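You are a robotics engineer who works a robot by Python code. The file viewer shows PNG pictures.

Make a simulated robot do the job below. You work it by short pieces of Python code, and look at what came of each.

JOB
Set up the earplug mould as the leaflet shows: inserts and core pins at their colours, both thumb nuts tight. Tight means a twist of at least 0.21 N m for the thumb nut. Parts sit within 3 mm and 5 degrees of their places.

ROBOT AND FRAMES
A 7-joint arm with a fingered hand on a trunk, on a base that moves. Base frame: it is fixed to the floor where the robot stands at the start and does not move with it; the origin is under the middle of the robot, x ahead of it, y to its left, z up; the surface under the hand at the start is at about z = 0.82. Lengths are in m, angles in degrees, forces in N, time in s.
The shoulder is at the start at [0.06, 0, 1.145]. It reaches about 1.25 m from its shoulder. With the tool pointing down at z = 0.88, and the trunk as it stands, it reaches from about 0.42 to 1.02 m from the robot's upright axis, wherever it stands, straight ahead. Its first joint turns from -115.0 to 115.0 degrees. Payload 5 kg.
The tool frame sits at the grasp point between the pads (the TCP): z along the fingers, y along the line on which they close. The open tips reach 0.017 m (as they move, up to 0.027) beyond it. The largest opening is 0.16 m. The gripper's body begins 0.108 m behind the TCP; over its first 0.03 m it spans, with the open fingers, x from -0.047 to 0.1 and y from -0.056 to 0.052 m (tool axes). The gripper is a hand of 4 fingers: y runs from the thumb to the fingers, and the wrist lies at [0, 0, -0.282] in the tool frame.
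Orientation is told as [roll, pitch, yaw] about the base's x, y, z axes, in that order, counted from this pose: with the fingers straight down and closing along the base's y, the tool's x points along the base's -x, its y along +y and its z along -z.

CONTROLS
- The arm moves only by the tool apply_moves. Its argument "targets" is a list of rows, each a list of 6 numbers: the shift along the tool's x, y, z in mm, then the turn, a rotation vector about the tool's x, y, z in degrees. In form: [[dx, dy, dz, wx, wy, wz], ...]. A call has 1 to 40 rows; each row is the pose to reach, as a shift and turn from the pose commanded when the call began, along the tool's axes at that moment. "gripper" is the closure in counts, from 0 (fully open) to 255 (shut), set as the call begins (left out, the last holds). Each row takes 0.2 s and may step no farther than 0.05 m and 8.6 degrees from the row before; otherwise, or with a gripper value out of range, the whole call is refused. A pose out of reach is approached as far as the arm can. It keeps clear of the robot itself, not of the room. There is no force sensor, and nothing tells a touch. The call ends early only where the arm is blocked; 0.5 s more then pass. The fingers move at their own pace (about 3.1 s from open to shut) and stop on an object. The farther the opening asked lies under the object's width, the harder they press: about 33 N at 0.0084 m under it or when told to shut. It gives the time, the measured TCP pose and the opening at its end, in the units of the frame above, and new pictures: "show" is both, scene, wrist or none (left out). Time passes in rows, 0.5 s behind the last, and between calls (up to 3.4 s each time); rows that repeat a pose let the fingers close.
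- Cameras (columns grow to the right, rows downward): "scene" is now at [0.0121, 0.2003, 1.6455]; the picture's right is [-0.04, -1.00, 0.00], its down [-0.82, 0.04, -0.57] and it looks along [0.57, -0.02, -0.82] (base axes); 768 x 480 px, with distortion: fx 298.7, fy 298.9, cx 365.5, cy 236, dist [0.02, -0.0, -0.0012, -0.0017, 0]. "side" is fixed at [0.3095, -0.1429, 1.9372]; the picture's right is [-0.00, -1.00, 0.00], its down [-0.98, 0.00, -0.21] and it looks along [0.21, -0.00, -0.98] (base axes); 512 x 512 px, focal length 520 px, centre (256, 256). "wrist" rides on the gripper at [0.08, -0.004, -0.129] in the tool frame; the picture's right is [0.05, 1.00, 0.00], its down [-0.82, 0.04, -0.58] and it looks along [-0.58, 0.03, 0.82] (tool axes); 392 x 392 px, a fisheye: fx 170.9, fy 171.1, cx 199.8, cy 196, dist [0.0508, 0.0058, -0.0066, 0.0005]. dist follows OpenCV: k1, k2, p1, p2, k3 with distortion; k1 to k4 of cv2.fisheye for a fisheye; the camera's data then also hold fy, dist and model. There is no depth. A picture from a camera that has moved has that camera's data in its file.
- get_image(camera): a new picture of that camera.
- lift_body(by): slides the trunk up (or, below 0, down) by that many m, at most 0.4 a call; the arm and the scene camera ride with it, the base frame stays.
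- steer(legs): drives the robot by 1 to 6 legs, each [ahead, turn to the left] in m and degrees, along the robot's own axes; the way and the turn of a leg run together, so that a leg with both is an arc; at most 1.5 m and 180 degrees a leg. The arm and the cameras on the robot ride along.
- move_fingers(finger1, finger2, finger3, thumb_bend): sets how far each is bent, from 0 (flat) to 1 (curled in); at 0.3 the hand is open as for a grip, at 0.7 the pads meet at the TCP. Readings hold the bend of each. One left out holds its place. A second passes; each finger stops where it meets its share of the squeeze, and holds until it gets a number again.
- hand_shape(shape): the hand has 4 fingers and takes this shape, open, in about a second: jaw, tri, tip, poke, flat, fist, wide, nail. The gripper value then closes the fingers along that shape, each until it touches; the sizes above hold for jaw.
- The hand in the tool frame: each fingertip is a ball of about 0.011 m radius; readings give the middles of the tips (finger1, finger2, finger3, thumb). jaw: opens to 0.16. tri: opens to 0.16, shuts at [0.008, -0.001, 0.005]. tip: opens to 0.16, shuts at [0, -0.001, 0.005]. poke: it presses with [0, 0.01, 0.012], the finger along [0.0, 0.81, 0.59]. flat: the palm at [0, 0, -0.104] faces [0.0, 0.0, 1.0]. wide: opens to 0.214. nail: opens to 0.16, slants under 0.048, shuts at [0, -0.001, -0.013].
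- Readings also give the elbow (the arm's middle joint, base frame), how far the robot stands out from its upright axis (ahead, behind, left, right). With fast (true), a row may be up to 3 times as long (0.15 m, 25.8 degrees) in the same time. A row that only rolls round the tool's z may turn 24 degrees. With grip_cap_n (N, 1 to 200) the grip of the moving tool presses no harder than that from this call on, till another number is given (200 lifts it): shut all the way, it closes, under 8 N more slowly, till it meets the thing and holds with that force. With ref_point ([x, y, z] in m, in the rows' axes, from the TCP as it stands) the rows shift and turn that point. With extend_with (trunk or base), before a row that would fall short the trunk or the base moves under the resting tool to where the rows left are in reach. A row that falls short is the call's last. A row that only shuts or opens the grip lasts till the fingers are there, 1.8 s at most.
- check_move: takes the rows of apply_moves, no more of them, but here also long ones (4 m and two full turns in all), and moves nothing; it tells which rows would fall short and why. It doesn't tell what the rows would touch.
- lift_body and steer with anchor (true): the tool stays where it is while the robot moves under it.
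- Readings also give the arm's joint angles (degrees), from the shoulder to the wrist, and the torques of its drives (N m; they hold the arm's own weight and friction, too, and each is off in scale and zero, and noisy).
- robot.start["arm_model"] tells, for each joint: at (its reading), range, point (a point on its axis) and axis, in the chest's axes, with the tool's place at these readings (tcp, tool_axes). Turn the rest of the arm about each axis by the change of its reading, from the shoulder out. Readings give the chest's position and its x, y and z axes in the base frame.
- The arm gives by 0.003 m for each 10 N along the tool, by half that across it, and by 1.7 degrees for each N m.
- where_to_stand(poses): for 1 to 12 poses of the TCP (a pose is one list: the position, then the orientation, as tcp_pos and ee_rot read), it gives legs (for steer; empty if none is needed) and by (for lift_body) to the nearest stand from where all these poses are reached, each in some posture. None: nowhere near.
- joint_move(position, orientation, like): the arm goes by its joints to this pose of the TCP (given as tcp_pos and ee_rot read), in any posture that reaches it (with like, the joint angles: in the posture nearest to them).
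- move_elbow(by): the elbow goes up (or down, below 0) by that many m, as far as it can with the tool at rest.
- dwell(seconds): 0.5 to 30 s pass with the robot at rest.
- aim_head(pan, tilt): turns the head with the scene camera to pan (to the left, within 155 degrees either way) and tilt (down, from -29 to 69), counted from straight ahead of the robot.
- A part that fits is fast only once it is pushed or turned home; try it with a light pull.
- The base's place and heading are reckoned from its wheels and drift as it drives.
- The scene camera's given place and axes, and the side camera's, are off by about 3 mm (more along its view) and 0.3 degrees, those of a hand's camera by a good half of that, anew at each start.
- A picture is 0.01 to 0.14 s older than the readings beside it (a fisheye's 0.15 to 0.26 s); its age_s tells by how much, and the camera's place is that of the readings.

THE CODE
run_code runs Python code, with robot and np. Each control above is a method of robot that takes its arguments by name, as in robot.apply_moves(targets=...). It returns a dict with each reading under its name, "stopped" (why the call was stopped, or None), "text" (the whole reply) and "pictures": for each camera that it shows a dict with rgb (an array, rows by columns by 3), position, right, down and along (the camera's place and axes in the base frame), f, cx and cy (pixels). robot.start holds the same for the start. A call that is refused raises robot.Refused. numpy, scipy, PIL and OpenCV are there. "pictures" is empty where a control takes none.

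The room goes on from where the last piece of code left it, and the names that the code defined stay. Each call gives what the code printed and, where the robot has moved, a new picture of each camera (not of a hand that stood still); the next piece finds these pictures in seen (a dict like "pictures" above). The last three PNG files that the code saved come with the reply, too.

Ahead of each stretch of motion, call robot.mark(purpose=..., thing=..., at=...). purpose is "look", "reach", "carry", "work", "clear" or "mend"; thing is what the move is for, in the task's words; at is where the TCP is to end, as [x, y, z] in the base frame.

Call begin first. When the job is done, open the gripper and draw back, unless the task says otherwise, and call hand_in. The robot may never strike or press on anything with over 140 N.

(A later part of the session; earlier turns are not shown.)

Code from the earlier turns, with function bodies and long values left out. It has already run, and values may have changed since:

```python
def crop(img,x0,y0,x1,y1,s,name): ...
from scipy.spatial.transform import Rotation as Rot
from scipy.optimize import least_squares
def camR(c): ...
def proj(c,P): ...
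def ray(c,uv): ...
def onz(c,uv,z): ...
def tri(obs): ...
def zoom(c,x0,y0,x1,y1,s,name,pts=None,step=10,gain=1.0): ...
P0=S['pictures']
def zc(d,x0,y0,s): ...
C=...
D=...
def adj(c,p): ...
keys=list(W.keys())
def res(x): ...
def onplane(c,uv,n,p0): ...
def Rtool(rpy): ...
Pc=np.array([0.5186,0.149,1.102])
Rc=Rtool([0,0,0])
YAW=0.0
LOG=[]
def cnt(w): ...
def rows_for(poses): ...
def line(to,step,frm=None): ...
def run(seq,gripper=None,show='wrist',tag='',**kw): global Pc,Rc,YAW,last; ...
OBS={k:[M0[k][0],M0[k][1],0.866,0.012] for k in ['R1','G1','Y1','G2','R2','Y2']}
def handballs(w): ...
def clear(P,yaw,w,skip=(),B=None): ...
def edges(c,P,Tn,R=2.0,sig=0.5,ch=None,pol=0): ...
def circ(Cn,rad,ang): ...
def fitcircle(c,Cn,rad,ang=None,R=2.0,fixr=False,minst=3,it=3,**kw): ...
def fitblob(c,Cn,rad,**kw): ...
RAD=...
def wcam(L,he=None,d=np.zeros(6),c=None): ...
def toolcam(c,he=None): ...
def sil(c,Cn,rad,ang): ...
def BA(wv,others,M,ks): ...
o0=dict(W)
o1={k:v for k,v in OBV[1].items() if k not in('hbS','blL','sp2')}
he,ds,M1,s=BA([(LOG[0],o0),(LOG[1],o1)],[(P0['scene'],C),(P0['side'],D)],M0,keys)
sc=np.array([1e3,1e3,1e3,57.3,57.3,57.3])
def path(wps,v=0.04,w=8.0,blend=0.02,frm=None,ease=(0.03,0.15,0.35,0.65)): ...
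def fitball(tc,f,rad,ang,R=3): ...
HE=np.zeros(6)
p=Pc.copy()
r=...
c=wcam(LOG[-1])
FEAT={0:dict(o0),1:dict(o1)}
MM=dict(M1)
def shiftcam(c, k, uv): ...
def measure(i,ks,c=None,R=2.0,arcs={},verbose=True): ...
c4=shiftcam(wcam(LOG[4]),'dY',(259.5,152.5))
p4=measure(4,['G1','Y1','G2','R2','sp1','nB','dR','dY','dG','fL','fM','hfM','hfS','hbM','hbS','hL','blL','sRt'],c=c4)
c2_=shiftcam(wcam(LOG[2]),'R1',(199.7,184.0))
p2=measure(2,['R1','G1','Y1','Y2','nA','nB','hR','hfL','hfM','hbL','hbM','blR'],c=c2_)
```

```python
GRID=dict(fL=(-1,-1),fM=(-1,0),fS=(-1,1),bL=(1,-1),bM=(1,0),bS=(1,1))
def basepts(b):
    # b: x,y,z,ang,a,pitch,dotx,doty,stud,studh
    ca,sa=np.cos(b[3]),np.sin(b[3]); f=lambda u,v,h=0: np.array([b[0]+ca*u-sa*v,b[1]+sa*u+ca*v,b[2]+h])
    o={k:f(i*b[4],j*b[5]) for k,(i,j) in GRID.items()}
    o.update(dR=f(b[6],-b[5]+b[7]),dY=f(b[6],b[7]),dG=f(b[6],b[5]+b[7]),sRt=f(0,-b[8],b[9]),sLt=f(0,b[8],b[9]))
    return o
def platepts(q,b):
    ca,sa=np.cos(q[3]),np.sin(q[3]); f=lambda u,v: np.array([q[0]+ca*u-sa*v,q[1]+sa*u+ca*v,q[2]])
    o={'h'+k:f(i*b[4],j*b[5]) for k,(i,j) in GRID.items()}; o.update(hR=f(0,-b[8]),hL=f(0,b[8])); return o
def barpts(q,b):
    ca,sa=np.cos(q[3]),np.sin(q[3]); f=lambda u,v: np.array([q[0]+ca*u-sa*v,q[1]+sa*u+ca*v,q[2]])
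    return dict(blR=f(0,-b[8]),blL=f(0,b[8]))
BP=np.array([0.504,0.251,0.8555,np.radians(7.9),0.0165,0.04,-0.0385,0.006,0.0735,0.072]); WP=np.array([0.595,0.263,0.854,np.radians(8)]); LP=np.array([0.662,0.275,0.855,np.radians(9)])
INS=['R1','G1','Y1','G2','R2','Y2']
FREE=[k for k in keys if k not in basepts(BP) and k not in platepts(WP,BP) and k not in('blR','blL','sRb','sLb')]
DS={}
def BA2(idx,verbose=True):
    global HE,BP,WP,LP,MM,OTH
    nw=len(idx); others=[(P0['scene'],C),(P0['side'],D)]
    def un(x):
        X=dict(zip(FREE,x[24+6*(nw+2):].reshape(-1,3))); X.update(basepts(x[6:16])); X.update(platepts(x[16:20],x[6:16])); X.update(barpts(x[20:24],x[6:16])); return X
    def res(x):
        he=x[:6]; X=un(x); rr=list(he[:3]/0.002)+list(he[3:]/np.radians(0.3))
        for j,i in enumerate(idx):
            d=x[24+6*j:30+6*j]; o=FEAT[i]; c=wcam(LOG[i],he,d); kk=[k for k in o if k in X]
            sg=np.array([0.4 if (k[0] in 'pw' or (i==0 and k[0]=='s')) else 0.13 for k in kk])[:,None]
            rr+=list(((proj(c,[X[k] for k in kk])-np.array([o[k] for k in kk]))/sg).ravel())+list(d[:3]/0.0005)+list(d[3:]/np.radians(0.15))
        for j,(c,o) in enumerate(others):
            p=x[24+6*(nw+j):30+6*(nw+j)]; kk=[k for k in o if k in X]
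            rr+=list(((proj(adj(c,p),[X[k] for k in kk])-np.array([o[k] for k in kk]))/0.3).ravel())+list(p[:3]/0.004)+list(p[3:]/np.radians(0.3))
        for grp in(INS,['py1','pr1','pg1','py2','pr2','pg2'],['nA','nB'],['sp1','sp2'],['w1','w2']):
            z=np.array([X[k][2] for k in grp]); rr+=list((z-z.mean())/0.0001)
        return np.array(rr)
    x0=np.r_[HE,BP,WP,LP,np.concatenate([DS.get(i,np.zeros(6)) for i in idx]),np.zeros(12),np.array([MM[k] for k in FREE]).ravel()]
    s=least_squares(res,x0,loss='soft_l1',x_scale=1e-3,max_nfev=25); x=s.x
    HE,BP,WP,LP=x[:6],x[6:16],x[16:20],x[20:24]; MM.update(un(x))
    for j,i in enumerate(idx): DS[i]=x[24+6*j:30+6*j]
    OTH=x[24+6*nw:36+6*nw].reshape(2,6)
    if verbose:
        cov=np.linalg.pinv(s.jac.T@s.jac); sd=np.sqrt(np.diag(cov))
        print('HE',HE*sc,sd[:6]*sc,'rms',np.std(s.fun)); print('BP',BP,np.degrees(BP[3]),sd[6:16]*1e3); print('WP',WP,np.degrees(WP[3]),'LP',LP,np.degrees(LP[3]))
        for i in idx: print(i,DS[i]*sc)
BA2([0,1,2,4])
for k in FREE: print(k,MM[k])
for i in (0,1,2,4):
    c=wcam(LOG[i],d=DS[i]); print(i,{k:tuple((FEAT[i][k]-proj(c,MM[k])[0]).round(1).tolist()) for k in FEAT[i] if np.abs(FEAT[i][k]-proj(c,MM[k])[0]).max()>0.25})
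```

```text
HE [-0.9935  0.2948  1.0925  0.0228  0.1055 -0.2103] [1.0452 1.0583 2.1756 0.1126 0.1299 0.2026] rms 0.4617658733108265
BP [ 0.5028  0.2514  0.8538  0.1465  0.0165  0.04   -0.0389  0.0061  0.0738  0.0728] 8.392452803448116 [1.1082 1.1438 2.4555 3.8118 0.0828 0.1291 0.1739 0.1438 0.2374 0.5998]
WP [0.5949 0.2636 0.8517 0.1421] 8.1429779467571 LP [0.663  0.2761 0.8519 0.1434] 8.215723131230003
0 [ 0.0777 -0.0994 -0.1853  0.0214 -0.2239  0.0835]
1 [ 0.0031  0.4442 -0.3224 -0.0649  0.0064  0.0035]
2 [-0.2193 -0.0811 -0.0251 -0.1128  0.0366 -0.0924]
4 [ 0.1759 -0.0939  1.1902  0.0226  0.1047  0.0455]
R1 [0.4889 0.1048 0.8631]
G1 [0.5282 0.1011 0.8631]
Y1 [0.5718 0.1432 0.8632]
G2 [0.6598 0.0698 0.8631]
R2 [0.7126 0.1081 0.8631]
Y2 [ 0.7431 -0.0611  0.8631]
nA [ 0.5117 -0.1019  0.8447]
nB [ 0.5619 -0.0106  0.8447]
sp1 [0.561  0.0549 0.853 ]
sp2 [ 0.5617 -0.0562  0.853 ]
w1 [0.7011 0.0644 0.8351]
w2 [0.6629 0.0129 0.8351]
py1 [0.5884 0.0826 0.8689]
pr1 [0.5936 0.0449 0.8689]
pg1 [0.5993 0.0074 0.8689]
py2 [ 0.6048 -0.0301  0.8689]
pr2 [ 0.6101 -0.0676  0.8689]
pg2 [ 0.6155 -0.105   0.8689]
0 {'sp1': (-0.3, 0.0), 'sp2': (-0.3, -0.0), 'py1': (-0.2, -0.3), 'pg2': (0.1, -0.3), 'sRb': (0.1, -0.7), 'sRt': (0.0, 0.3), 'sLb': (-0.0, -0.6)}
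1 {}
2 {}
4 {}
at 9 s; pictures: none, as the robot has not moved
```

```python
def cylcurves(x,H,rb,ro,cpos,arcs):
    # x: top centre xyz, bottom offset (dx,dy); in tool frame (z down)
    top=np.array(x[:3]); ax=np.array([x[3],x[4],H]); ax=ax/np.linalg.norm(ax); bot=top+ax*H
    e1=cpos-top; e1=e1-ax*(e1@ax); e1/=np.linalg.norm(e1); e2=np.cross(ax,e1)
    def ring(Cn,rad,a): a=np.radians(a)[:,None]; return Cn+rad*(np.cos(a)*e1+np.sin(a)*e2), -np.sin(a)*e1+np.cos(a)*e2
    out=[]
    if rb: out.append(ring(top,rb,arcs.get('bore',np.arange(0,360,12.))))
    if 'top' in arcs: out.append(ring(top,ro,arcs['top']))
    out.append(ring(bot,ro,arcs.get('bot',np.arange(-80,81,8.))))
    return np.vstack([o[0] for o in out]),np.vstack([o[1] for o in out])
def fitcyl(c,ztop,H,rb,ro,x0=(0,0,0,0),arcs={},R=2.5,name=None,freer=True,**kw):
    tc=toolcam(c); y=np.r_[np.array(x0)*1e3,rb*1e3,ro*1e3]
    cur=lambda y:cylcurves([y[0]/1e3,y[1]/1e3,ztop,y[2]/1e3,y[3]/1e3],H,y[4]/1e3 if rb else 0,y[5]/1e3,tc['position'],arcs)
    for it in range(4):
        P,Tn=cur(y); uv,n,st=edges(tc,P,Tn,R=R if it==0 else 1.2,**kw); wt=np.minimum(st/np.median(st),1)
        s=least_squares(lambda y:np.r_[wt*((proj(tc,cur(y)[0])-uv)*n).sum(1),(y[4]-rb*1e3)*1.0,(y[5]-ro*1e3)*(1.0 if freer else 20)],y,loss='soft_l1',f_scale=.2); y=s.x
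    if name: zoom(c,165,140,235,215,14,name,pts=uv,gain=1.6,step=5)
    top=np.array([y[0]/1e3,y[1]/1e3,ztop]); bot=top+np.array([y[2]/1e3,y[3]/1e3,H])
    print('held top',(top*1e3).round(2),'bot',(bot*1e3).round(2),'tilt',np.degrees(y[2:4]/1e3/H).round(1),'d',(2*y[4:]).round(1),'res',np.median(abs(s.fun)).round(2))
    return top,bot
zt=LOG[3]['P'][2]-MM['R1'][2]; print(zt)
t3=fitcyl(LOG[3]['r']['pictures']['wrist'],zt,0.030,.007,.0108,x0=(-.001,0,0,0),name='a.png')
t4=fitcyl(LOG[4]['r']['pictures']['wrist'],zt,0.030,.007,.0108,x0=(-.001,0,0,0),name='b.png')
print(LOG[3]['R'].T@(MM['R1']-LOG[3]['P']))
# mat height from standing inserts in view 4
def botz(c,top,rr,z=0.833,span=60):
    a0=np.degrees(np.arctan2(*(c['position']-top)[[1,0]])); ang=a0+np.arange(-span,span+1,8.)
    for it in range(4):
        P,Tn=circ([*top[:2],z],rr,ang); uv,n,st=edges(c,P,Tn,R=2.5 if it==0 else 1.2)
        z=least_squares(lambda z:((proj(c,circ([*top[:2],z[0]],rr,ang)[0])-uv)*n).sum(1),[z],loss='soft_l1',f_scale=.2).x[0]
    return z
for i,k in((4,'G1'),(4,'Y1'),(4,'G2'),(2,'Y1'),(2,'G1'),(2,'R1')):
    c=wcam(LOG[i],d=DS[i]); a,rr,e,_=fitcircle(c,MM[k],.0108); print(i,k,a-MM[k],rr*2,botz(c,MM[k],rr))
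```

```text
0.0013616645301276487
held top [-1.77 -0.06  1.36] bot [-1.27 -0.19 31.36] tilt [ 1.  -0.2] d [14.3 21.6] res 0.08
held top [-2.33  0.41  1.36] bot [-0.91 -0.55 31.36] tilt [ 2.7 -1.8] d [14.3 20.9] res 0.14
[-0.0011  0.      0.0014]
4 G1 [-0.0002  0.0001  0.    ] 0.02139145119562059 0.8306436215593088
4 Y1 [-0.0003  0.0001  0.    ] 0.021629131674881622 0.8315019622965456
4 G2 [-0.0004  0.0004  0.    ] 0.021774997581411378 0.8324982406246869
2 Y1 [-0.0004 -0.      0.    ] 0.021971792519960984 0.8322747656040279
2 G1 [-0.0002  0.0003  0.    ] 0.02156535646575583 0.8320481824536536
2 R1 [-0.0003 -0.0001  0.    ] 0.02194321380809286 0.8327071744614662
at 9 s; pictures: a.png, b.png
```

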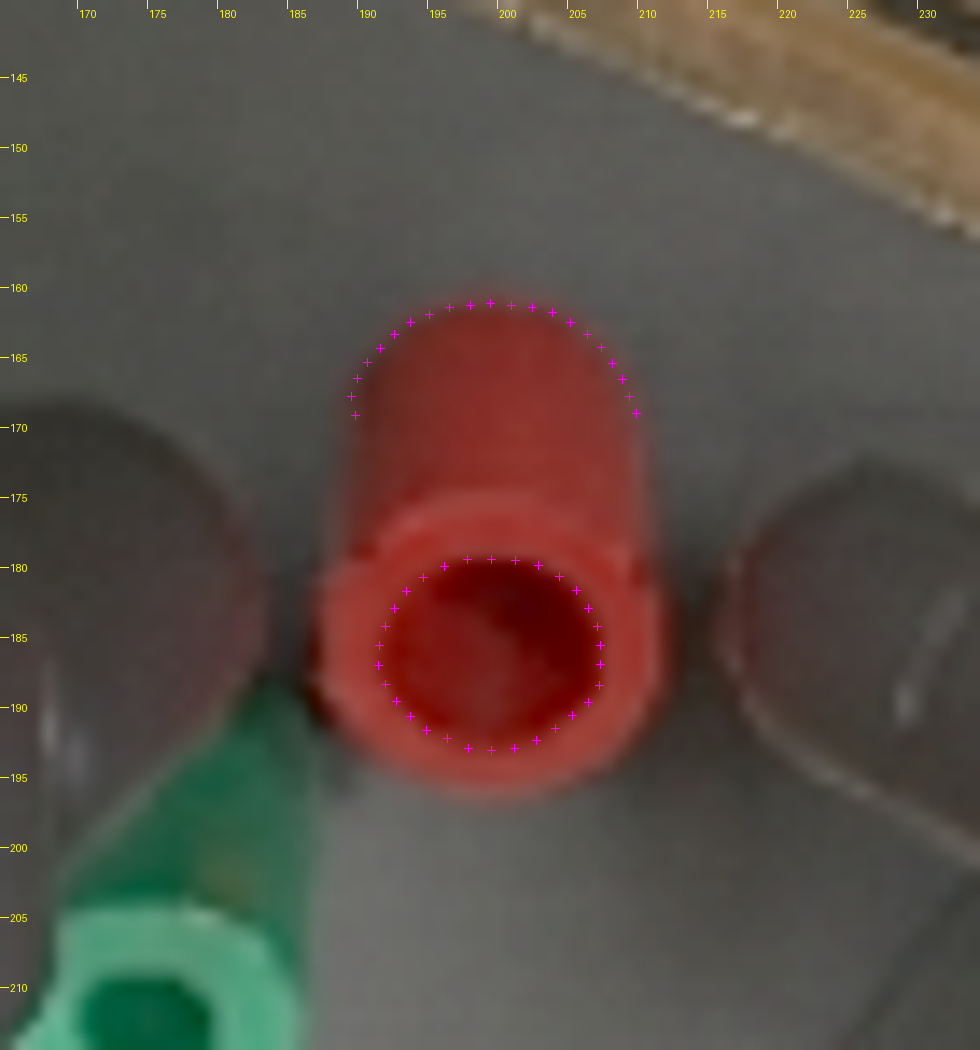

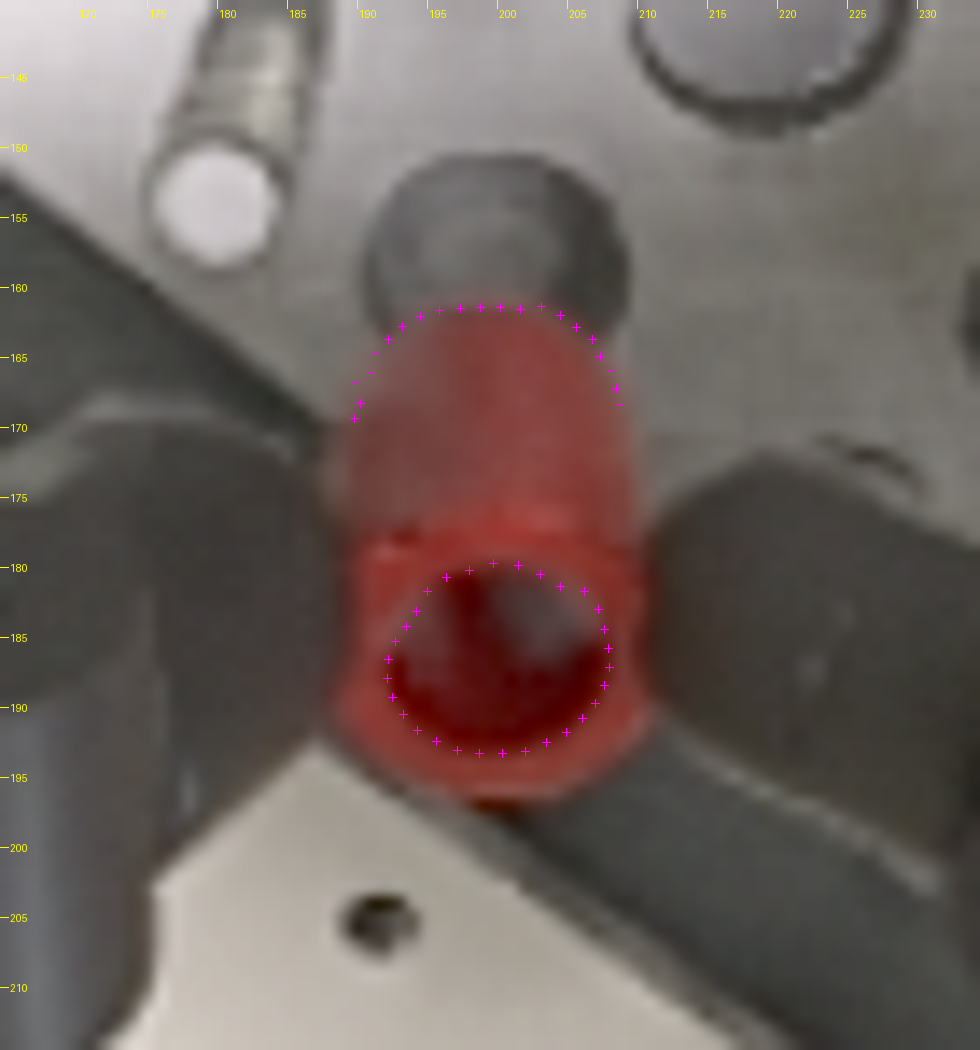

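```python
FINE=(0.03,0.12,0.35,0.65)
def target(Pw,held,yaw,d=np.zeros(6)):
    R=Rtool([0,0,yaw]); p=np.array(Pw)-Rot.from_rotvec(d[3:]).as_matrix()@R@held-np.r_[d[:2],0]; return np.r_[p,yaw]
bot=np.array([-0.0013,-0.0003,0.0316])
tg=target(MM['bL']+[0,0,0.002],bot,47.3,DS[4]); print(tg)
r=run(path([tg],v=0.012,ease=FINE),tag='pre bL')
def pnp(i,ks,R=2.0,arcs={},name=None,d0=None,verbose=False,box=(110,90,320,260)):
    L=LOG[i]; d=np.zeros(6) if d0 is None else np.array(d0)
    for it in range(2):
        pts=measure(i,ks,c=wcam(L,d=d),R=R if it==0 else 1.3,arcs=arcs,verbose=verbose and it==1); o=FEAT[i]; kk=list(o)
        s=least_squares(lambda d:np.r_[((proj(wcam(L,d=d),[MM[k] for k in kk])-np.array([o[k] for k in kk]))/0.15).ravel(),d[:3]/[0.0007,0.0007,0.001],d[3:]/np.radians(0.2)],d,loss='soft_l1',x_scale=1e-3); d=s.x
    DS[i]=d; print('pose',i,(d*sc).round(2),'n',len(kk),'of',len(ks),'rms px',(np.std(s.fun[:-6])*0.15).round(2),[k for k in ks if k not in o])
    if name: zoom(wcam(L),*box,7,name,pts=pts,gain=1.3)
    return d
i=len(LOG)-1
d=pnp(i,['G1','Y1','G2','R2','sp1','dR','dY','dG','fL','sRt','hfM','hfS','hbS','hbM'],name='a.png',verbose=True)
c=wcam(LOG[i],d=d)
zoom(c,175,145,225,200,20,'b.png',gain=1.5,step=5,pts=proj(c,circ(MM['bL'],.0115,np.arange(0,360,15.))[0]))
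top,bt=fitcyl(c,zt,0.030,.007,.0108,x0=(-.002,0,0,0),ch=[1,-.5,-.5])
```

```text
[ 0.5237  0.2136  0.8874 47.3   ]
5 pre bL rows 6 t 10.7 cmd [0.5237 0.2136 0.8874] 47.3 err mm [ 1.1 -0.6 -0.3] [0.1, 0.1, 47.3] w 0.017 
5 G1 [ 0.03 -0.06] 10.1 0.04 
5 Y1 [0.04 0.08] 12.0 0.04 
5 G2 [-0.02  0.05] 9.8 0.05 
5 R2 [-0.02 -0.05] 13.8 0.05 
5 sp1 [-0.02  0.05] 9.2 0.05 
5 dR [-0.03  0.02] 9.6 0.05 
5 dY [0.16 0.14] 9.8 0.09 
5 dG [-0.01  0.03] 9.9 0.06 
5 fL [-0.08 -0.17] 23.5 0.1 
5 sRt [ 0.   -0.04] 5.9 0.11 
5 hfM [-0.11  0.09] 8.0 0.05 
5 hfS [-0.02 -0.05] 7.4 0.06 
5 hbS [ 0.01 -0.12] 7.4 0.04 
5 hbM [-0.02  0.11] 7.2 0.04 
pose 5 [-0.12  0.42  0.    0.02  0.06  0.04] n 14 of 14 rms px 0.07 []
held top [-2.15  0.34  1.36] bot [-1.36 -0.52 31.36] tilt [ 1.5 -1.6] d [14.  21.3] res 0.06
at 11 s; pictures: scene, wrist, side, a.png, b.png
```

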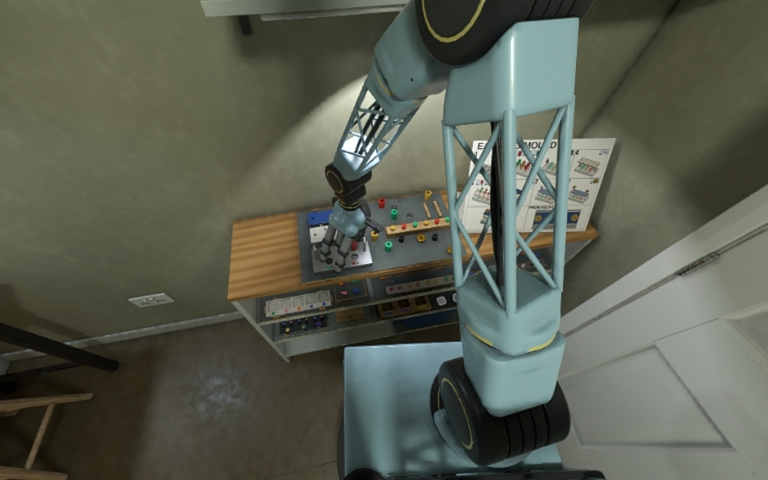

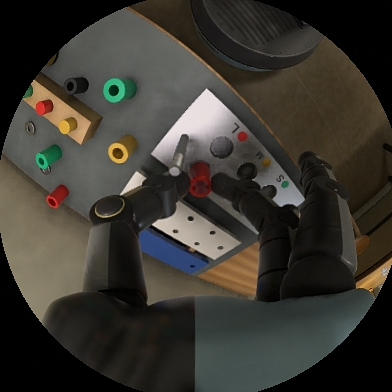

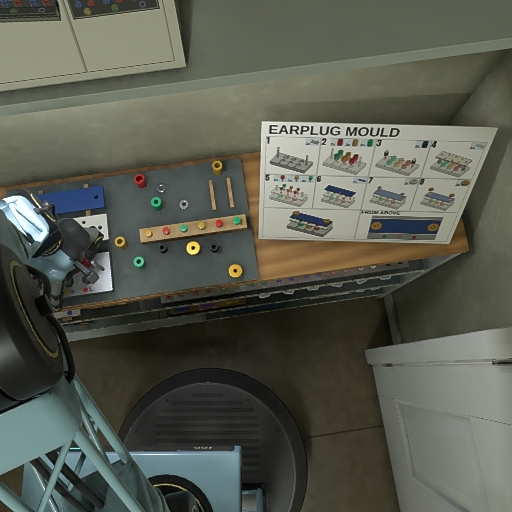

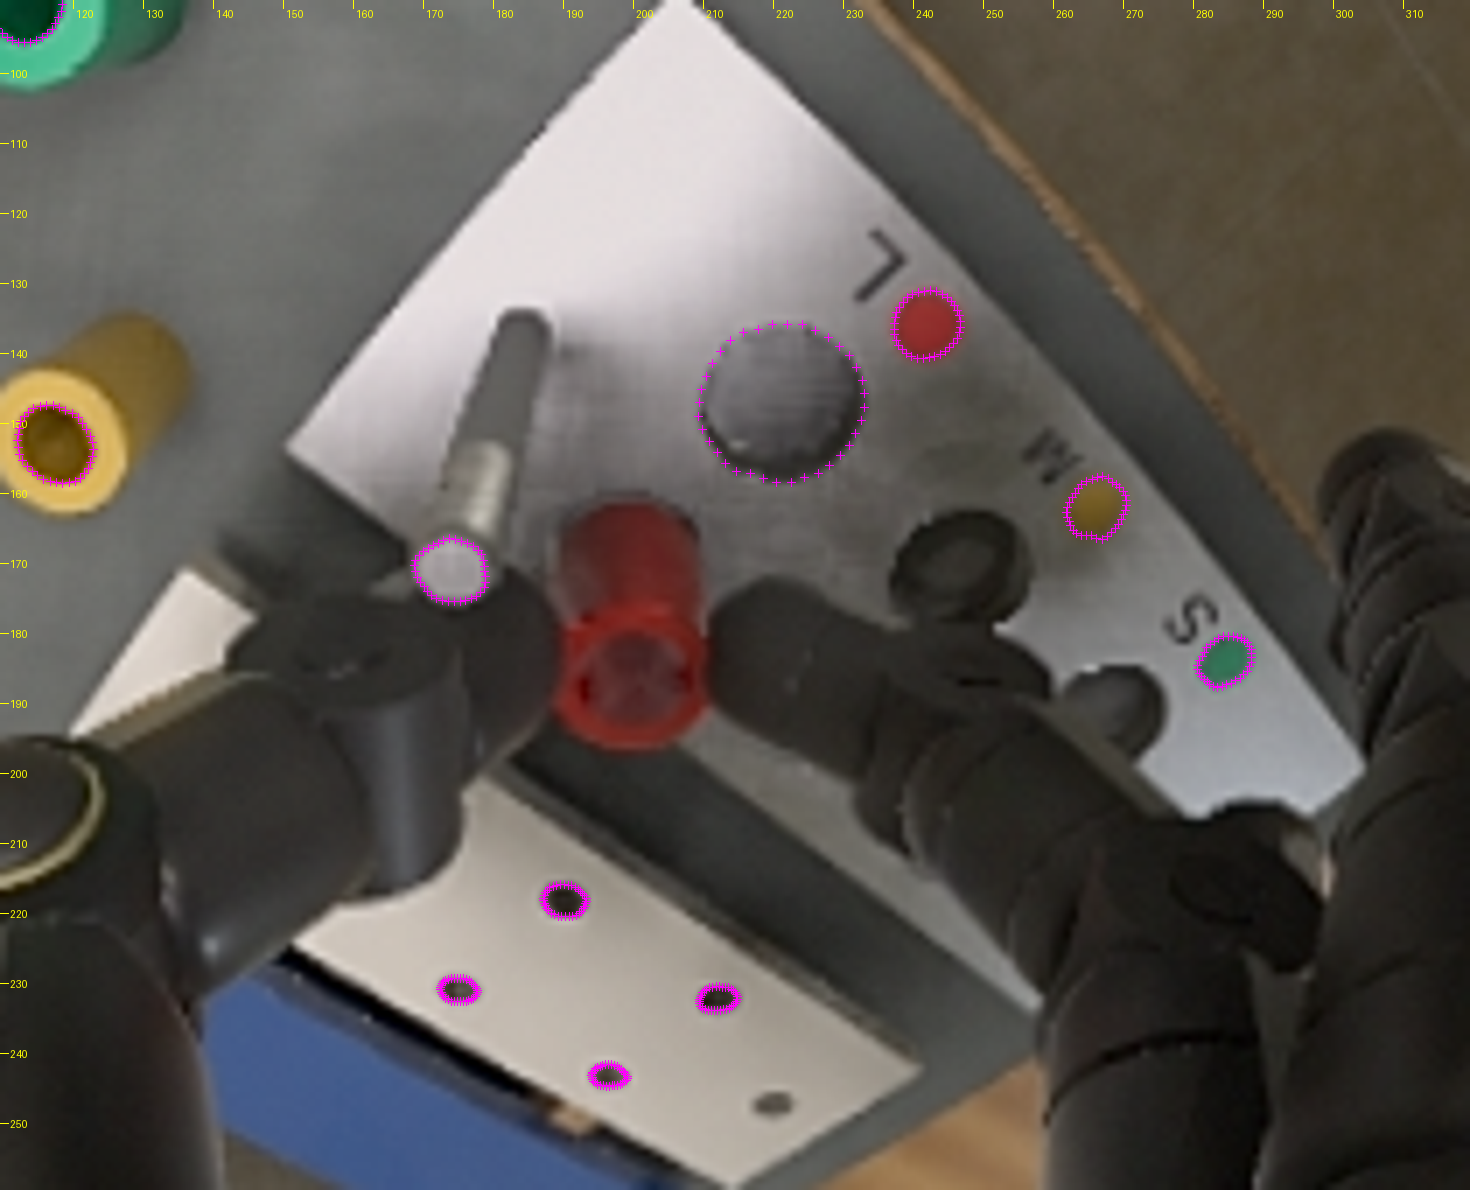

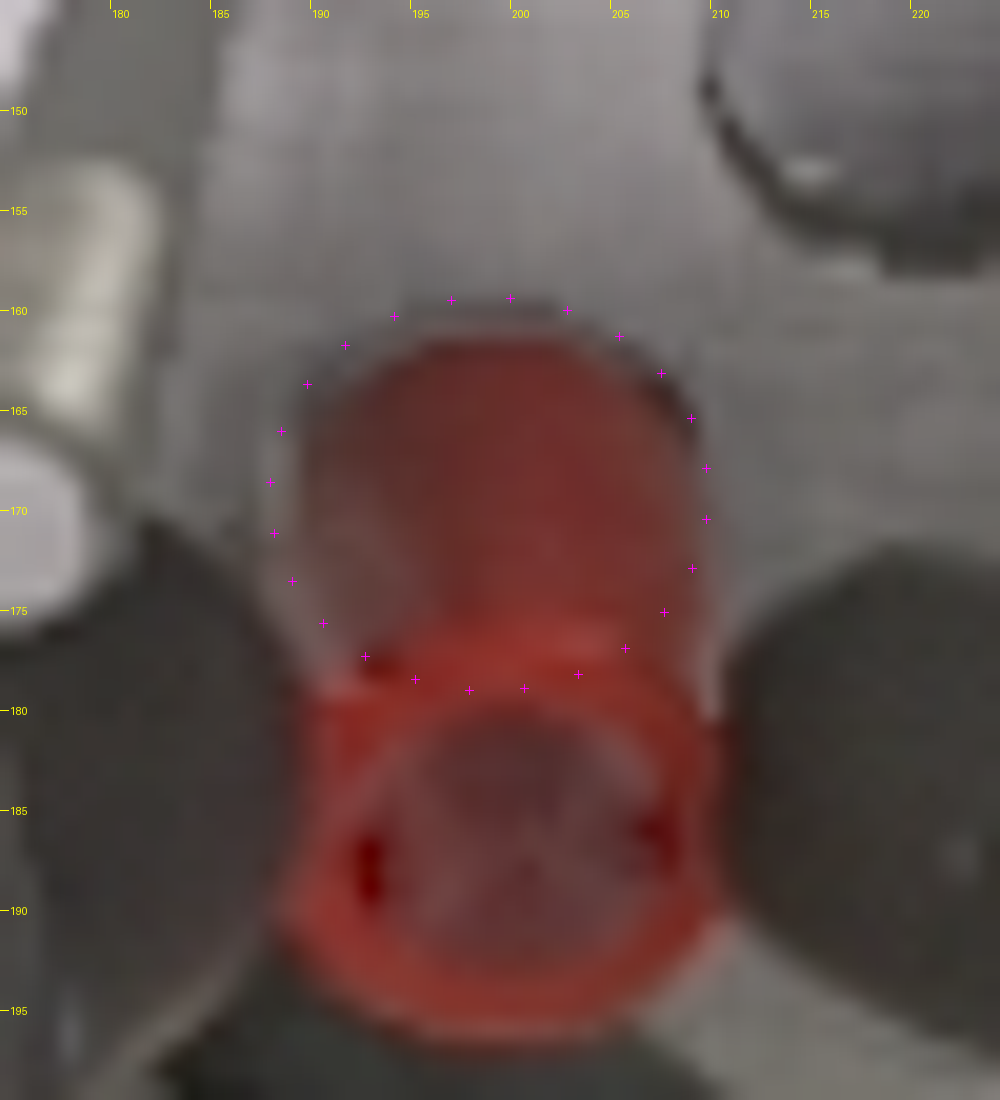

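```python
for i in (4,5):
    c=wcam(LOG[i],d=DS[i]); top=MM['fL']
    a0=np.degrees(np.arctan2(*(top-c['position'])[[1,0]])); ang=a0+np.arange(-50,51,6.); z=top[2]-0.007
    for it in range(4):
        P,Tn=circ([*top[:2],z],.0115,ang); uv,n,st=edges(c,P,Tn,R=1.2,sig=0.3)
        z=least_squares(lambda z:((proj(c,circ([*top[:2],z[0]],.0115,ang)[0])-uv)*n).sum(1),[z],loss='soft_l1',f_scale=.2).x[0]
    print('depth',top[2]-z)
bot=np.array([-0.00135,-0.0004,0.0316])
tg=target(MM['bL']+[0,0,0.002],bot,47.3,DS[5]); print(tg,Pc)
robot.mark(purpose="carry",thing="red insert",at=[float(tg[0]),float(tg[1]),0.877])
seq=[tg+[0,0,dz,0] for dz in(-0.0005,-0.002,-0.0045,-0.007,-0.009,-0.010,-0.0102)]
r=run(seq,tag='in bL')
i=len(LOG)-1
d=pnp(i,['G1','Y1','G2','R2','sp1','dR','dY','dG','fL','sRt','hfM','hfS','hbS','hbM'],d0=DS[5])
top,bt=fitcyl(wcam(LOG[i]),zt,0.030,.007,.0108,x0=(-.002,0,0,0),ch=[1,-.5,-.5],name='a.png',R=4)
print(r['joint torques'],LOG[5]['r']['joint torques'])
```

```text
depth 0.009190362672819918
depth 0.009442735985390471
[ 0.5239  0.2131  0.8874 47.3   ] [0.5237 0.2136 0.8874]
6 in bL rows 7 t 12.1 cmd [0.5239 0.2131 0.8772] 47.3 err mm [-0.2  0.3 -0.3] [0.1, 0.1, 47.3] w 0.017 
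pose 6 [-0.14  0.53  0.68  0.01  0.12  0.03] n 14 of 14 rms px 0.07 []
held top [-4.4   0.26  1.36] bot [-3.32 -0.12 31.36] tilt [ 2.1 -0.7] d [18.5 20.9] res 0.15
[0.34, -29.66, 3.59, -9.41, 0.02, 0.1, -0.22] [0.7, -29.96, 3.78, -9.47, 0.12, 0.1, -0.23]
at 12 s; pictures: scene, wrist, side, a.png
```

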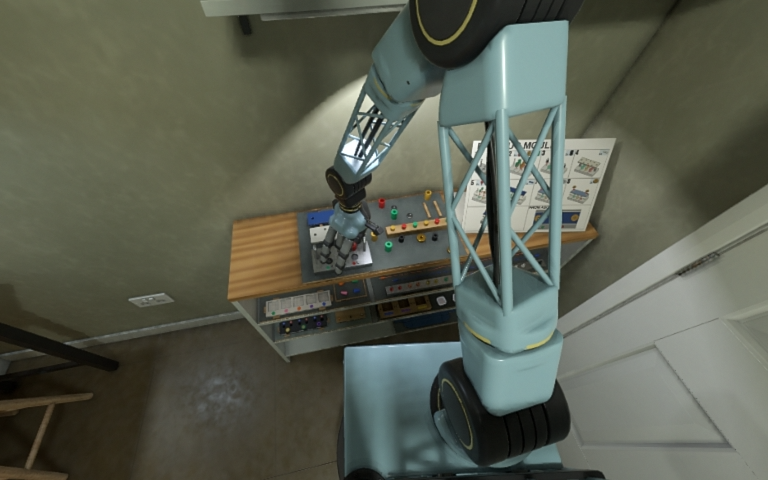

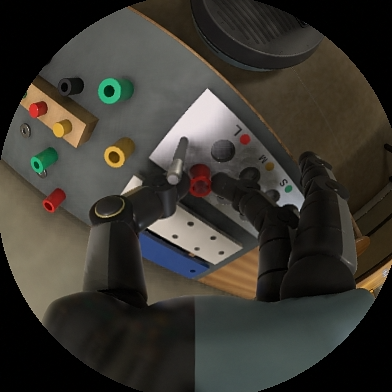

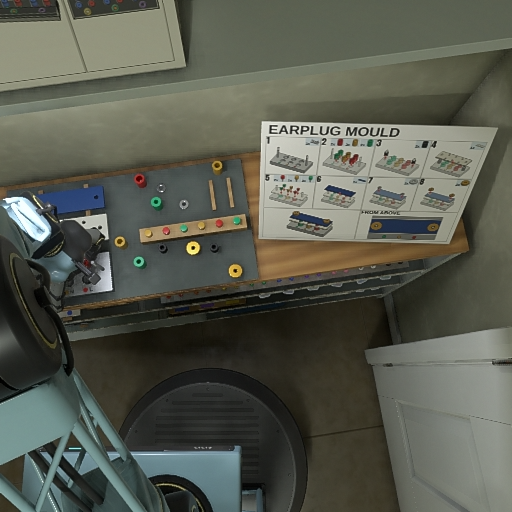

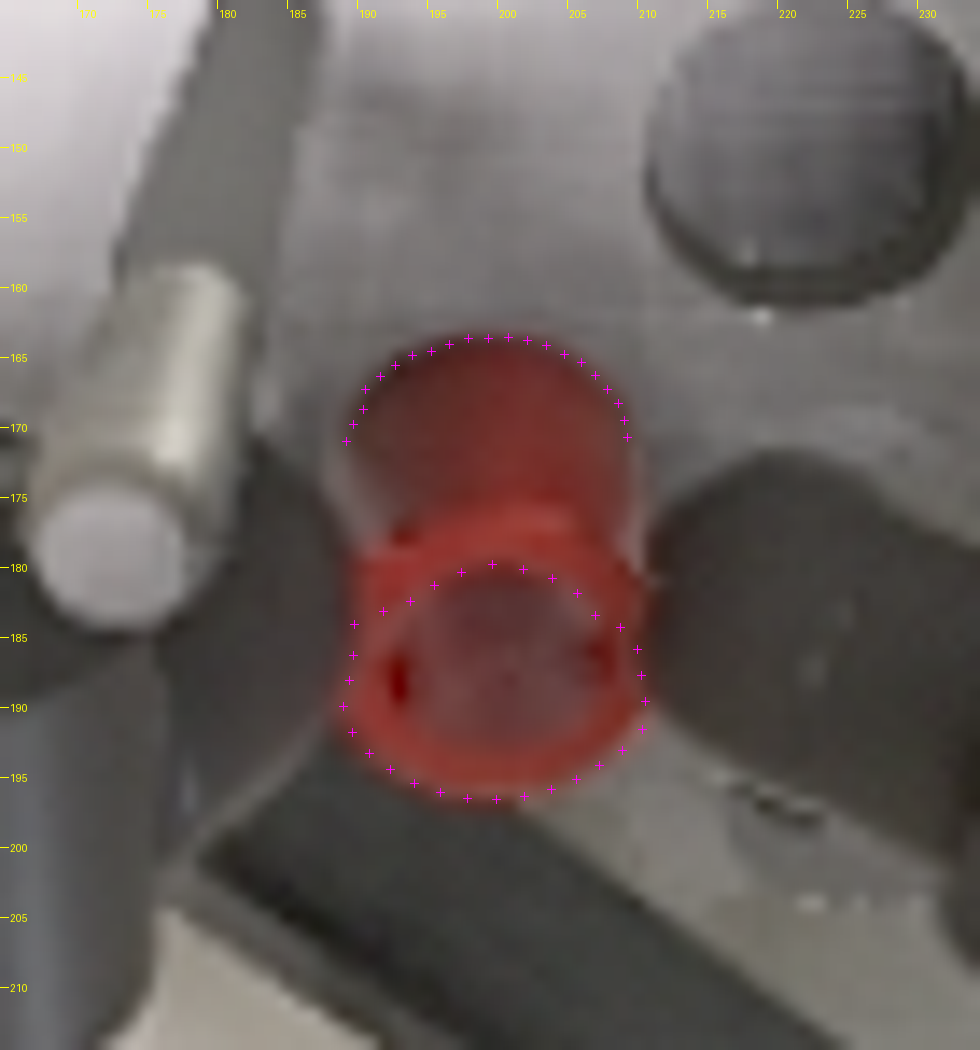

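```python
for L in LOG[1:]: print(L['tag'],L['r']['bend'],L['r']['grip_width'],L['r']['fingertips'][0])
BA2([0,1,2,4,5,6],verbose=True)
for k in INS+['py1','pr1','pg1','py2','pr2','pg2','sp1','sp2','nA','nB','sRt','sLt']: OBS[k][:3]=list(MM[k])
OBS['R1'][:3]=list(MM['bL']+[0,0,0.021])
ZM=0.8322
def bframe(P): 
    ca,sa=np.cos(BP[3]),np.sin(BP[3]); d=np.array(P)[...,:2]-BP[:2]; return np.stack([d[...,0]*ca+d[...,1]*sa,-d[...,0]*sa+d[...,1]*ca],-1)
c=wcam(LOG[4],d=DS[4])
print('base corners',bframe(onz(c,[(206.3,87.2),(156.5,144.6),(297.6,188.6),(277.2,204.2)],BP[2])))
print('white corners',bframe(onz(c,[(143,160.2),(122,190.3),(238.4,230),(213.5,246.4)],WP[2])),bframe(WP[:2]))
print('blue corners',bframe(onz(c,[(207.8,250.3),(191.5,262)],LP[2])),bframe(LP[:2]))
print('rack',bframe(onz(c,[(103,116.2),(92.5,136.3)],0.855)),bframe(MM['py1']),bframe(MM['pg2']))
# boxes in the base' frame: u0,u1,v0,v1,ztop
BOX=dict(base=[-.046,.034,-.086,.086,BP[2]],white=[.064,.122,-.088,.084,WP[2]],blue=[.138,.186,-.086,.086,LP[2]],rack=[.046,.074,-.386,-.162,.856])
def handballs(w,sq=False):
    B=[]
    def cap(a,b,ra,rb,n=12):
        for t in np.linspace(0,1,n): B.append(np.r_[np.array(a)*(1-t)+np.array(b)*t,ra*(1-t)+rb*t])
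    for x in(-.03,.03):
        if sq: cap((x,.04,-.112),(x,.078,-.055),.015,.013); cap((x,.078,-.055),(x,.098,.004),.013,.011)
        else: cap((x,.04,-.112),(x,.125,-.015),.015,.011,25)
    h=w/2+.011
    cap((0,.04,-.112),(0,h*.6+.04,-.052),.016,.014); cap((0,h*.6+.04,-.052),(0,h*.8+.02,-.018),.014,.013); cap((0,h*.8+.02,-.018),(0,h,.006),.013,.011)
    cap((0,-.04,-.112),(0,-h*.6-.047,-.048),.018,.017); cap((0,-h*.6-.047,-.048),(0,-h*.8-.022,-.018),.017,.016); cap((0,-h*.8-.022,-.018),(0,-h-.002,.0035),.016,.013)
    return np.array(B)
def clear(P,yaw,w,skip=(),sq=False,R=None):
    B=handballs(w,sq); X=np.array(P)+B[:,:3]@(Rtool([0,0,yaw]) if R is None else R).T; best=(9,None)
    for k,(x,y,zt,rr) in OBS.items():
        if k in skip: continue
        dh=np.maximum(np.hypot(X[:,0]-x,X[:,1]-y)-rr,0); dv=np.maximum(X[:,2]-zt,0); d=(np.hypot(dh,dv)-B[:,3]).min()
        if d<best[0]: best=(d,k)
    U=bframe(X)
    for k,(u0,u1,v0,v1,zt) in BOX.items():
        if k in skip: continue
        d=(np.sqrt(np.maximum(0,np.maximum(u0-U[:,0],U[:,0]-u1))**2+np.maximum(0,np.maximum(v0-U[:,1],U[:,1]-v1))**2+np.maximum(X[:,2]-zt,0)**2)-B[:,3]).min()
        if d<best[0]: best=(d,k)
    return f'{best[0]*1e3:.0f}{best[1]}'
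for k in INS[1:]:
    for sq in (False,True): print(k,sq,' '.join(f'{y}:'+clear([*OBS[k][:2],0.8645],y,0.02 if sq else 0.036,skip=[k],sq=sq) for y in range(-100,101,10)))
```

```text
hover R1 [0.01, 0.59, 0.01, 0.57] 0.0477 [0.0304, 0.1243, -0.0148]
at R1 [0.01, 0.6, 0.02, 0.59] 0.0427 [0.0304, 0.1243, -0.0148]
grip R1 [0.01, 0.64, 0.02, 0.63] 0.026 [0.0304, 0.1243, -0.0148]
hover bL [0.24, 0.66, 0.24, 0.66] 0.017 [0.0305, 0.0981, 0.0041]
pre bL [0.24, 0.66, 0.24, 0.66] 0.017 [0.0305, 0.0981, 0.0041]
in bL [0.24, 0.66, 0.24, 0.66] 0.017 [0.0305, 0.0981, 0.0041]
HE [-1.43   -0.0037  1.1543 -0.011   0.081  -0.1962] [0.9807 0.9526 2.2046 0.0977 0.1129 0.1893] rms 0.4628132789552611
BP [ 0.5035  0.2513  0.8536  0.1458  0.0165  0.04   -0.0389  0.0062  0.0738  0.0728] 8.351931120038316 [0.9802 1.0382 2.4266 3.4161 0.072  0.1226 0.1532 0.1062 0.237  0.4221]
WP [0.5956 0.2635 0.8516 0.1417] 8.119422053302532 LP [0.6637 0.276  0.8518 0.143 ] 8.191467221576557
0 [ 0.0804 -0.0724 -0.3353  0.015  -0.2223  0.0713]
1 [-0.0026  0.3175 -0.4703 -0.0839 -0.0104 -0.0162]
2 [-0.2297 -0.1877 -0.1381 -0.1254  0.0286 -0.1061]
4 [ 0.2611 -0.4077  1.0396  0.0143  0.0563  0.035 ]
5 [-0.0212  0.1216 -0.1294  0.023   0.0114  0.0298]
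6 [-0.0366  0.2402  0.5392  0.0113  0.0696  0.0167]
base corners [[-0.0481 -0.0894]
 [ 0.0354 -0.0898]
 [-0.0479  0.0905]
 [-0.0101  0.0901]]
white corners [[ 0.0635 -0.0914]
 [ 0.1226 -0.0913]
 [ 0.0646  0.088 ]
 [ 0.1211  0.0872]] [ 0.0929 -0.0013]
blue corners [[0.1357 0.0874]
 [0.1853 0.0906]] [0.1622 0.0012]
rack [[ 0.0464 -0.1607]
 [ 0.0764 -0.161 ]] [ 0.0601 -0.1795] [ 0.0595 -0.369 ]
G1 False -100:3rack -90:3rack -80:6rack -70:9Y1 -60:5Y1 -50:3Y1 -40:3Y1 -30:6Y1 -20:-1sRt -10:-7sRt 0:-1sRt 10:-3R1 20:-3R1 30:-7sRt 40:-2sRt 50:8py1 60:3py1 70:1py1 80:1rack 90:0rack 100:3rack
G1 True -100:2rack -90:9rack -80:11rack -70:7white -60:-2white -50:-2white -40:1white -30:-2base -20:-9R1 -10:-13sRt 0:-4base 10:-4base 20:-11R1 30:-13sRt 40:-7sRt 50:-4base 60:0base 70:5py1 80:6py1 90:6rack 100:8rack
Y1 False -100:3sRt -90:6R2 -80:11G1 -70:6G1 -60:2G1 -50:-0G1 -40:-0G1 -30:-2white -20:-3white -10:-4white 0:-1white 10:1py1 20:1py1 30:-1base 40:-2base 50:-4sRt 60:-7sRt 70:-2sRt 80:0sRt 90:4sRt 100:12sRt
Y1 True -100:4sRt -90:7blue -80:-2blue -70:-2blue -60:-1blue -50:-2white -40:-2blue -30:-2blue -20:-2white -10:-2white 0:-3base 10:-8R1 20:-9R1 30:-5sRt 40:-6sRt 50:-9R1 60:-5R1 70:-4base 80:-7sRt 90:-4base 100:-3base
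G2 False -100:8py1 -90:9rack -80:8pr1 -70:6pr1 -60:7R2 -50:6R2 -40:8R2 -30:12R2 -20:17blue -10:17blue 0:17blue 10:17blue 20:17white 30:7Y1 40:6Y1 50:14G1 60:6G1 70:6G1 80:10G1 90:6G1 100:9G1
G2 True -100:13py1 -90:14rack -80:13pr1 -70:12pr1 -60:12R2 -50:12R2 -40:12R2 -30:12blue -20:7blue -10:7white 0:5white 10:8white 20:5Y1 30:-10Y1 40:-5Y1 50:3rack 60:-5Y1 70:-10Y1 80:-3sp1 90:-1sp1 100:4rack
R2 False -100:22G2 -90:16G2 -80:10G2 -70:6G2 -60:3G2 -50:3G2 -40:5G2 -30:9G2 -20:15G2 -10:19blue 0:17blue 10:17blue 20:17blue 30:17blue 40:17blue 50:16Y1 60:6Y1 70:10Y1 80:4py1 90:-0py1 100:1pr1
R2 True -100:23G2 -90:18G2 -80:13G2 -70:10G2 -60:8G2 -50:8G2 -40:10G2 -30:13G2 -20:12blue -10:-2blue 0:-2blue 10:-2blue 20:-2blue 30:-2blue 40:-2blue 50:-2blue 60:-0white 70:3white 80:0rack 90:1rack 100:5rack
Y2 False -100:60pr2 -90:58pr2 -80:59pr2 -70:59pg2 -60:61pg2 -50:66pg2 -40:71rack -30:60R2 -20:41R2 -10:27R2 0:25R2 10:17G2 20:11G2 30:20G2 40:14G2 50:12G2 60:2py2 70:5py2 80:-0pr2 90:1py2 100:1pg2
Y2 True -100:64pr2 -90:62pr2 -80:63pr2 -70:63pg2 -60:65pg2 -50:69pg2 -40:75rack -30:65R2 -20:53R2 -10:47R2 0:40G2 10:31G2 20:31G2 30:39G2 40:30rack 50:20rack 60:12rack 70:7rack 80:5rack 90:6rack 100:9rack
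at 12 s; pictures: none, as the robot has not moved
```

```python
BOX.update(base=[-.048,.0355,-.09,.09,BP[2]],white=[.064,.122,-.091,.088,WP[2]],blue=[.139,.186,-.089,.091,LP[2]],rack=[.045,.076,-.388,-.161,.856])
ANG=np.degrees(BP[3]); YA=ANG-39.5; YB=ANG+39.5
def pathclear(seq,w,skip=(),sq=False,held=None):
    import re
    a=np.r_[Pc,YAW]; out=[]
    for b in seq:
        for t in(.33,.66,1):
            p=a+(np.array(b[:4])-a)*t; s=clear(p[:3],p[3],w,skip,sq); m=re.match(r'(-?\d+)(.*)',s); out.append((int(m[1]),m[2],p.round(3).tolist()))
            if held:
                for k,(x,y,zt,rr) in OBS.items():
                    if k not in skip: out.append((int(1e3*np.hypot(max(0,np.hypot(p[0]-x,p[1]-y)-rr-held[0]),max(0,p[2]-held[1]-zt))),'held-'+k,p.round(3).tolist()))
        a=np.array(b[:4])
    print('min clearance',min(out)); return min(out)[0]
GX=np.array([-0.0013,0.0,0.0])   # where a pinched round part sits in the tool frame
def grasp_pose(Pw,yaw,dz): 
    p=np.array(Pw)-Rtool([0,0,yaw])@GX; return np.r_[p[:2],Pw[2]+dz,yaw]
g=grasp_pose(MM['G2'],20,0.0014)
low=np.r_[Pc-[0,0,0.0013],YAW]
seq=[low]*4+path([(Pc[0],Pc[1],0.96,YAW),(g[0],g[1],0.96,20),g],v=0.04,blend=0.04,frm=low)
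if pathclear(seq,0.03,skip=['R1','G2'])>=1:
    robot.mark(purpose="reach",thing="green insert",at=g[:3].tolist())
    r=run(seq,gripper=cnt(0.030),tag='at G2'); print(r['bend'])
    i=len(LOG)-1; c=wcam(LOG[i]); a,rr,e,pp=fitcircle(c,MM['G2'],RAD['G2']); print('in tool',Rc.T@(a-Pc),rr,e)
    zoom(c,120,40,330,230,6,'a.png',pts=pp,gain=1.4)
```

```text
min clearance (5, 'base', [0.524, 0.213, 0.876, 47.3])
7 at G2 rows 17 t 15.8 cmd [0.6592 0.0693 0.8644] 20.0 err mm [ 0.2  1.7 -0.1] [0.1, 0.1, 19.9] w 0.029 
[0.02, 0.62, 0.02, 0.63]
in tool [-0.0011  0.      0.0014] 0.004976589407225817 0.07725814432818018
at 16 s; pictures: scene, wrist, side, a.png
```

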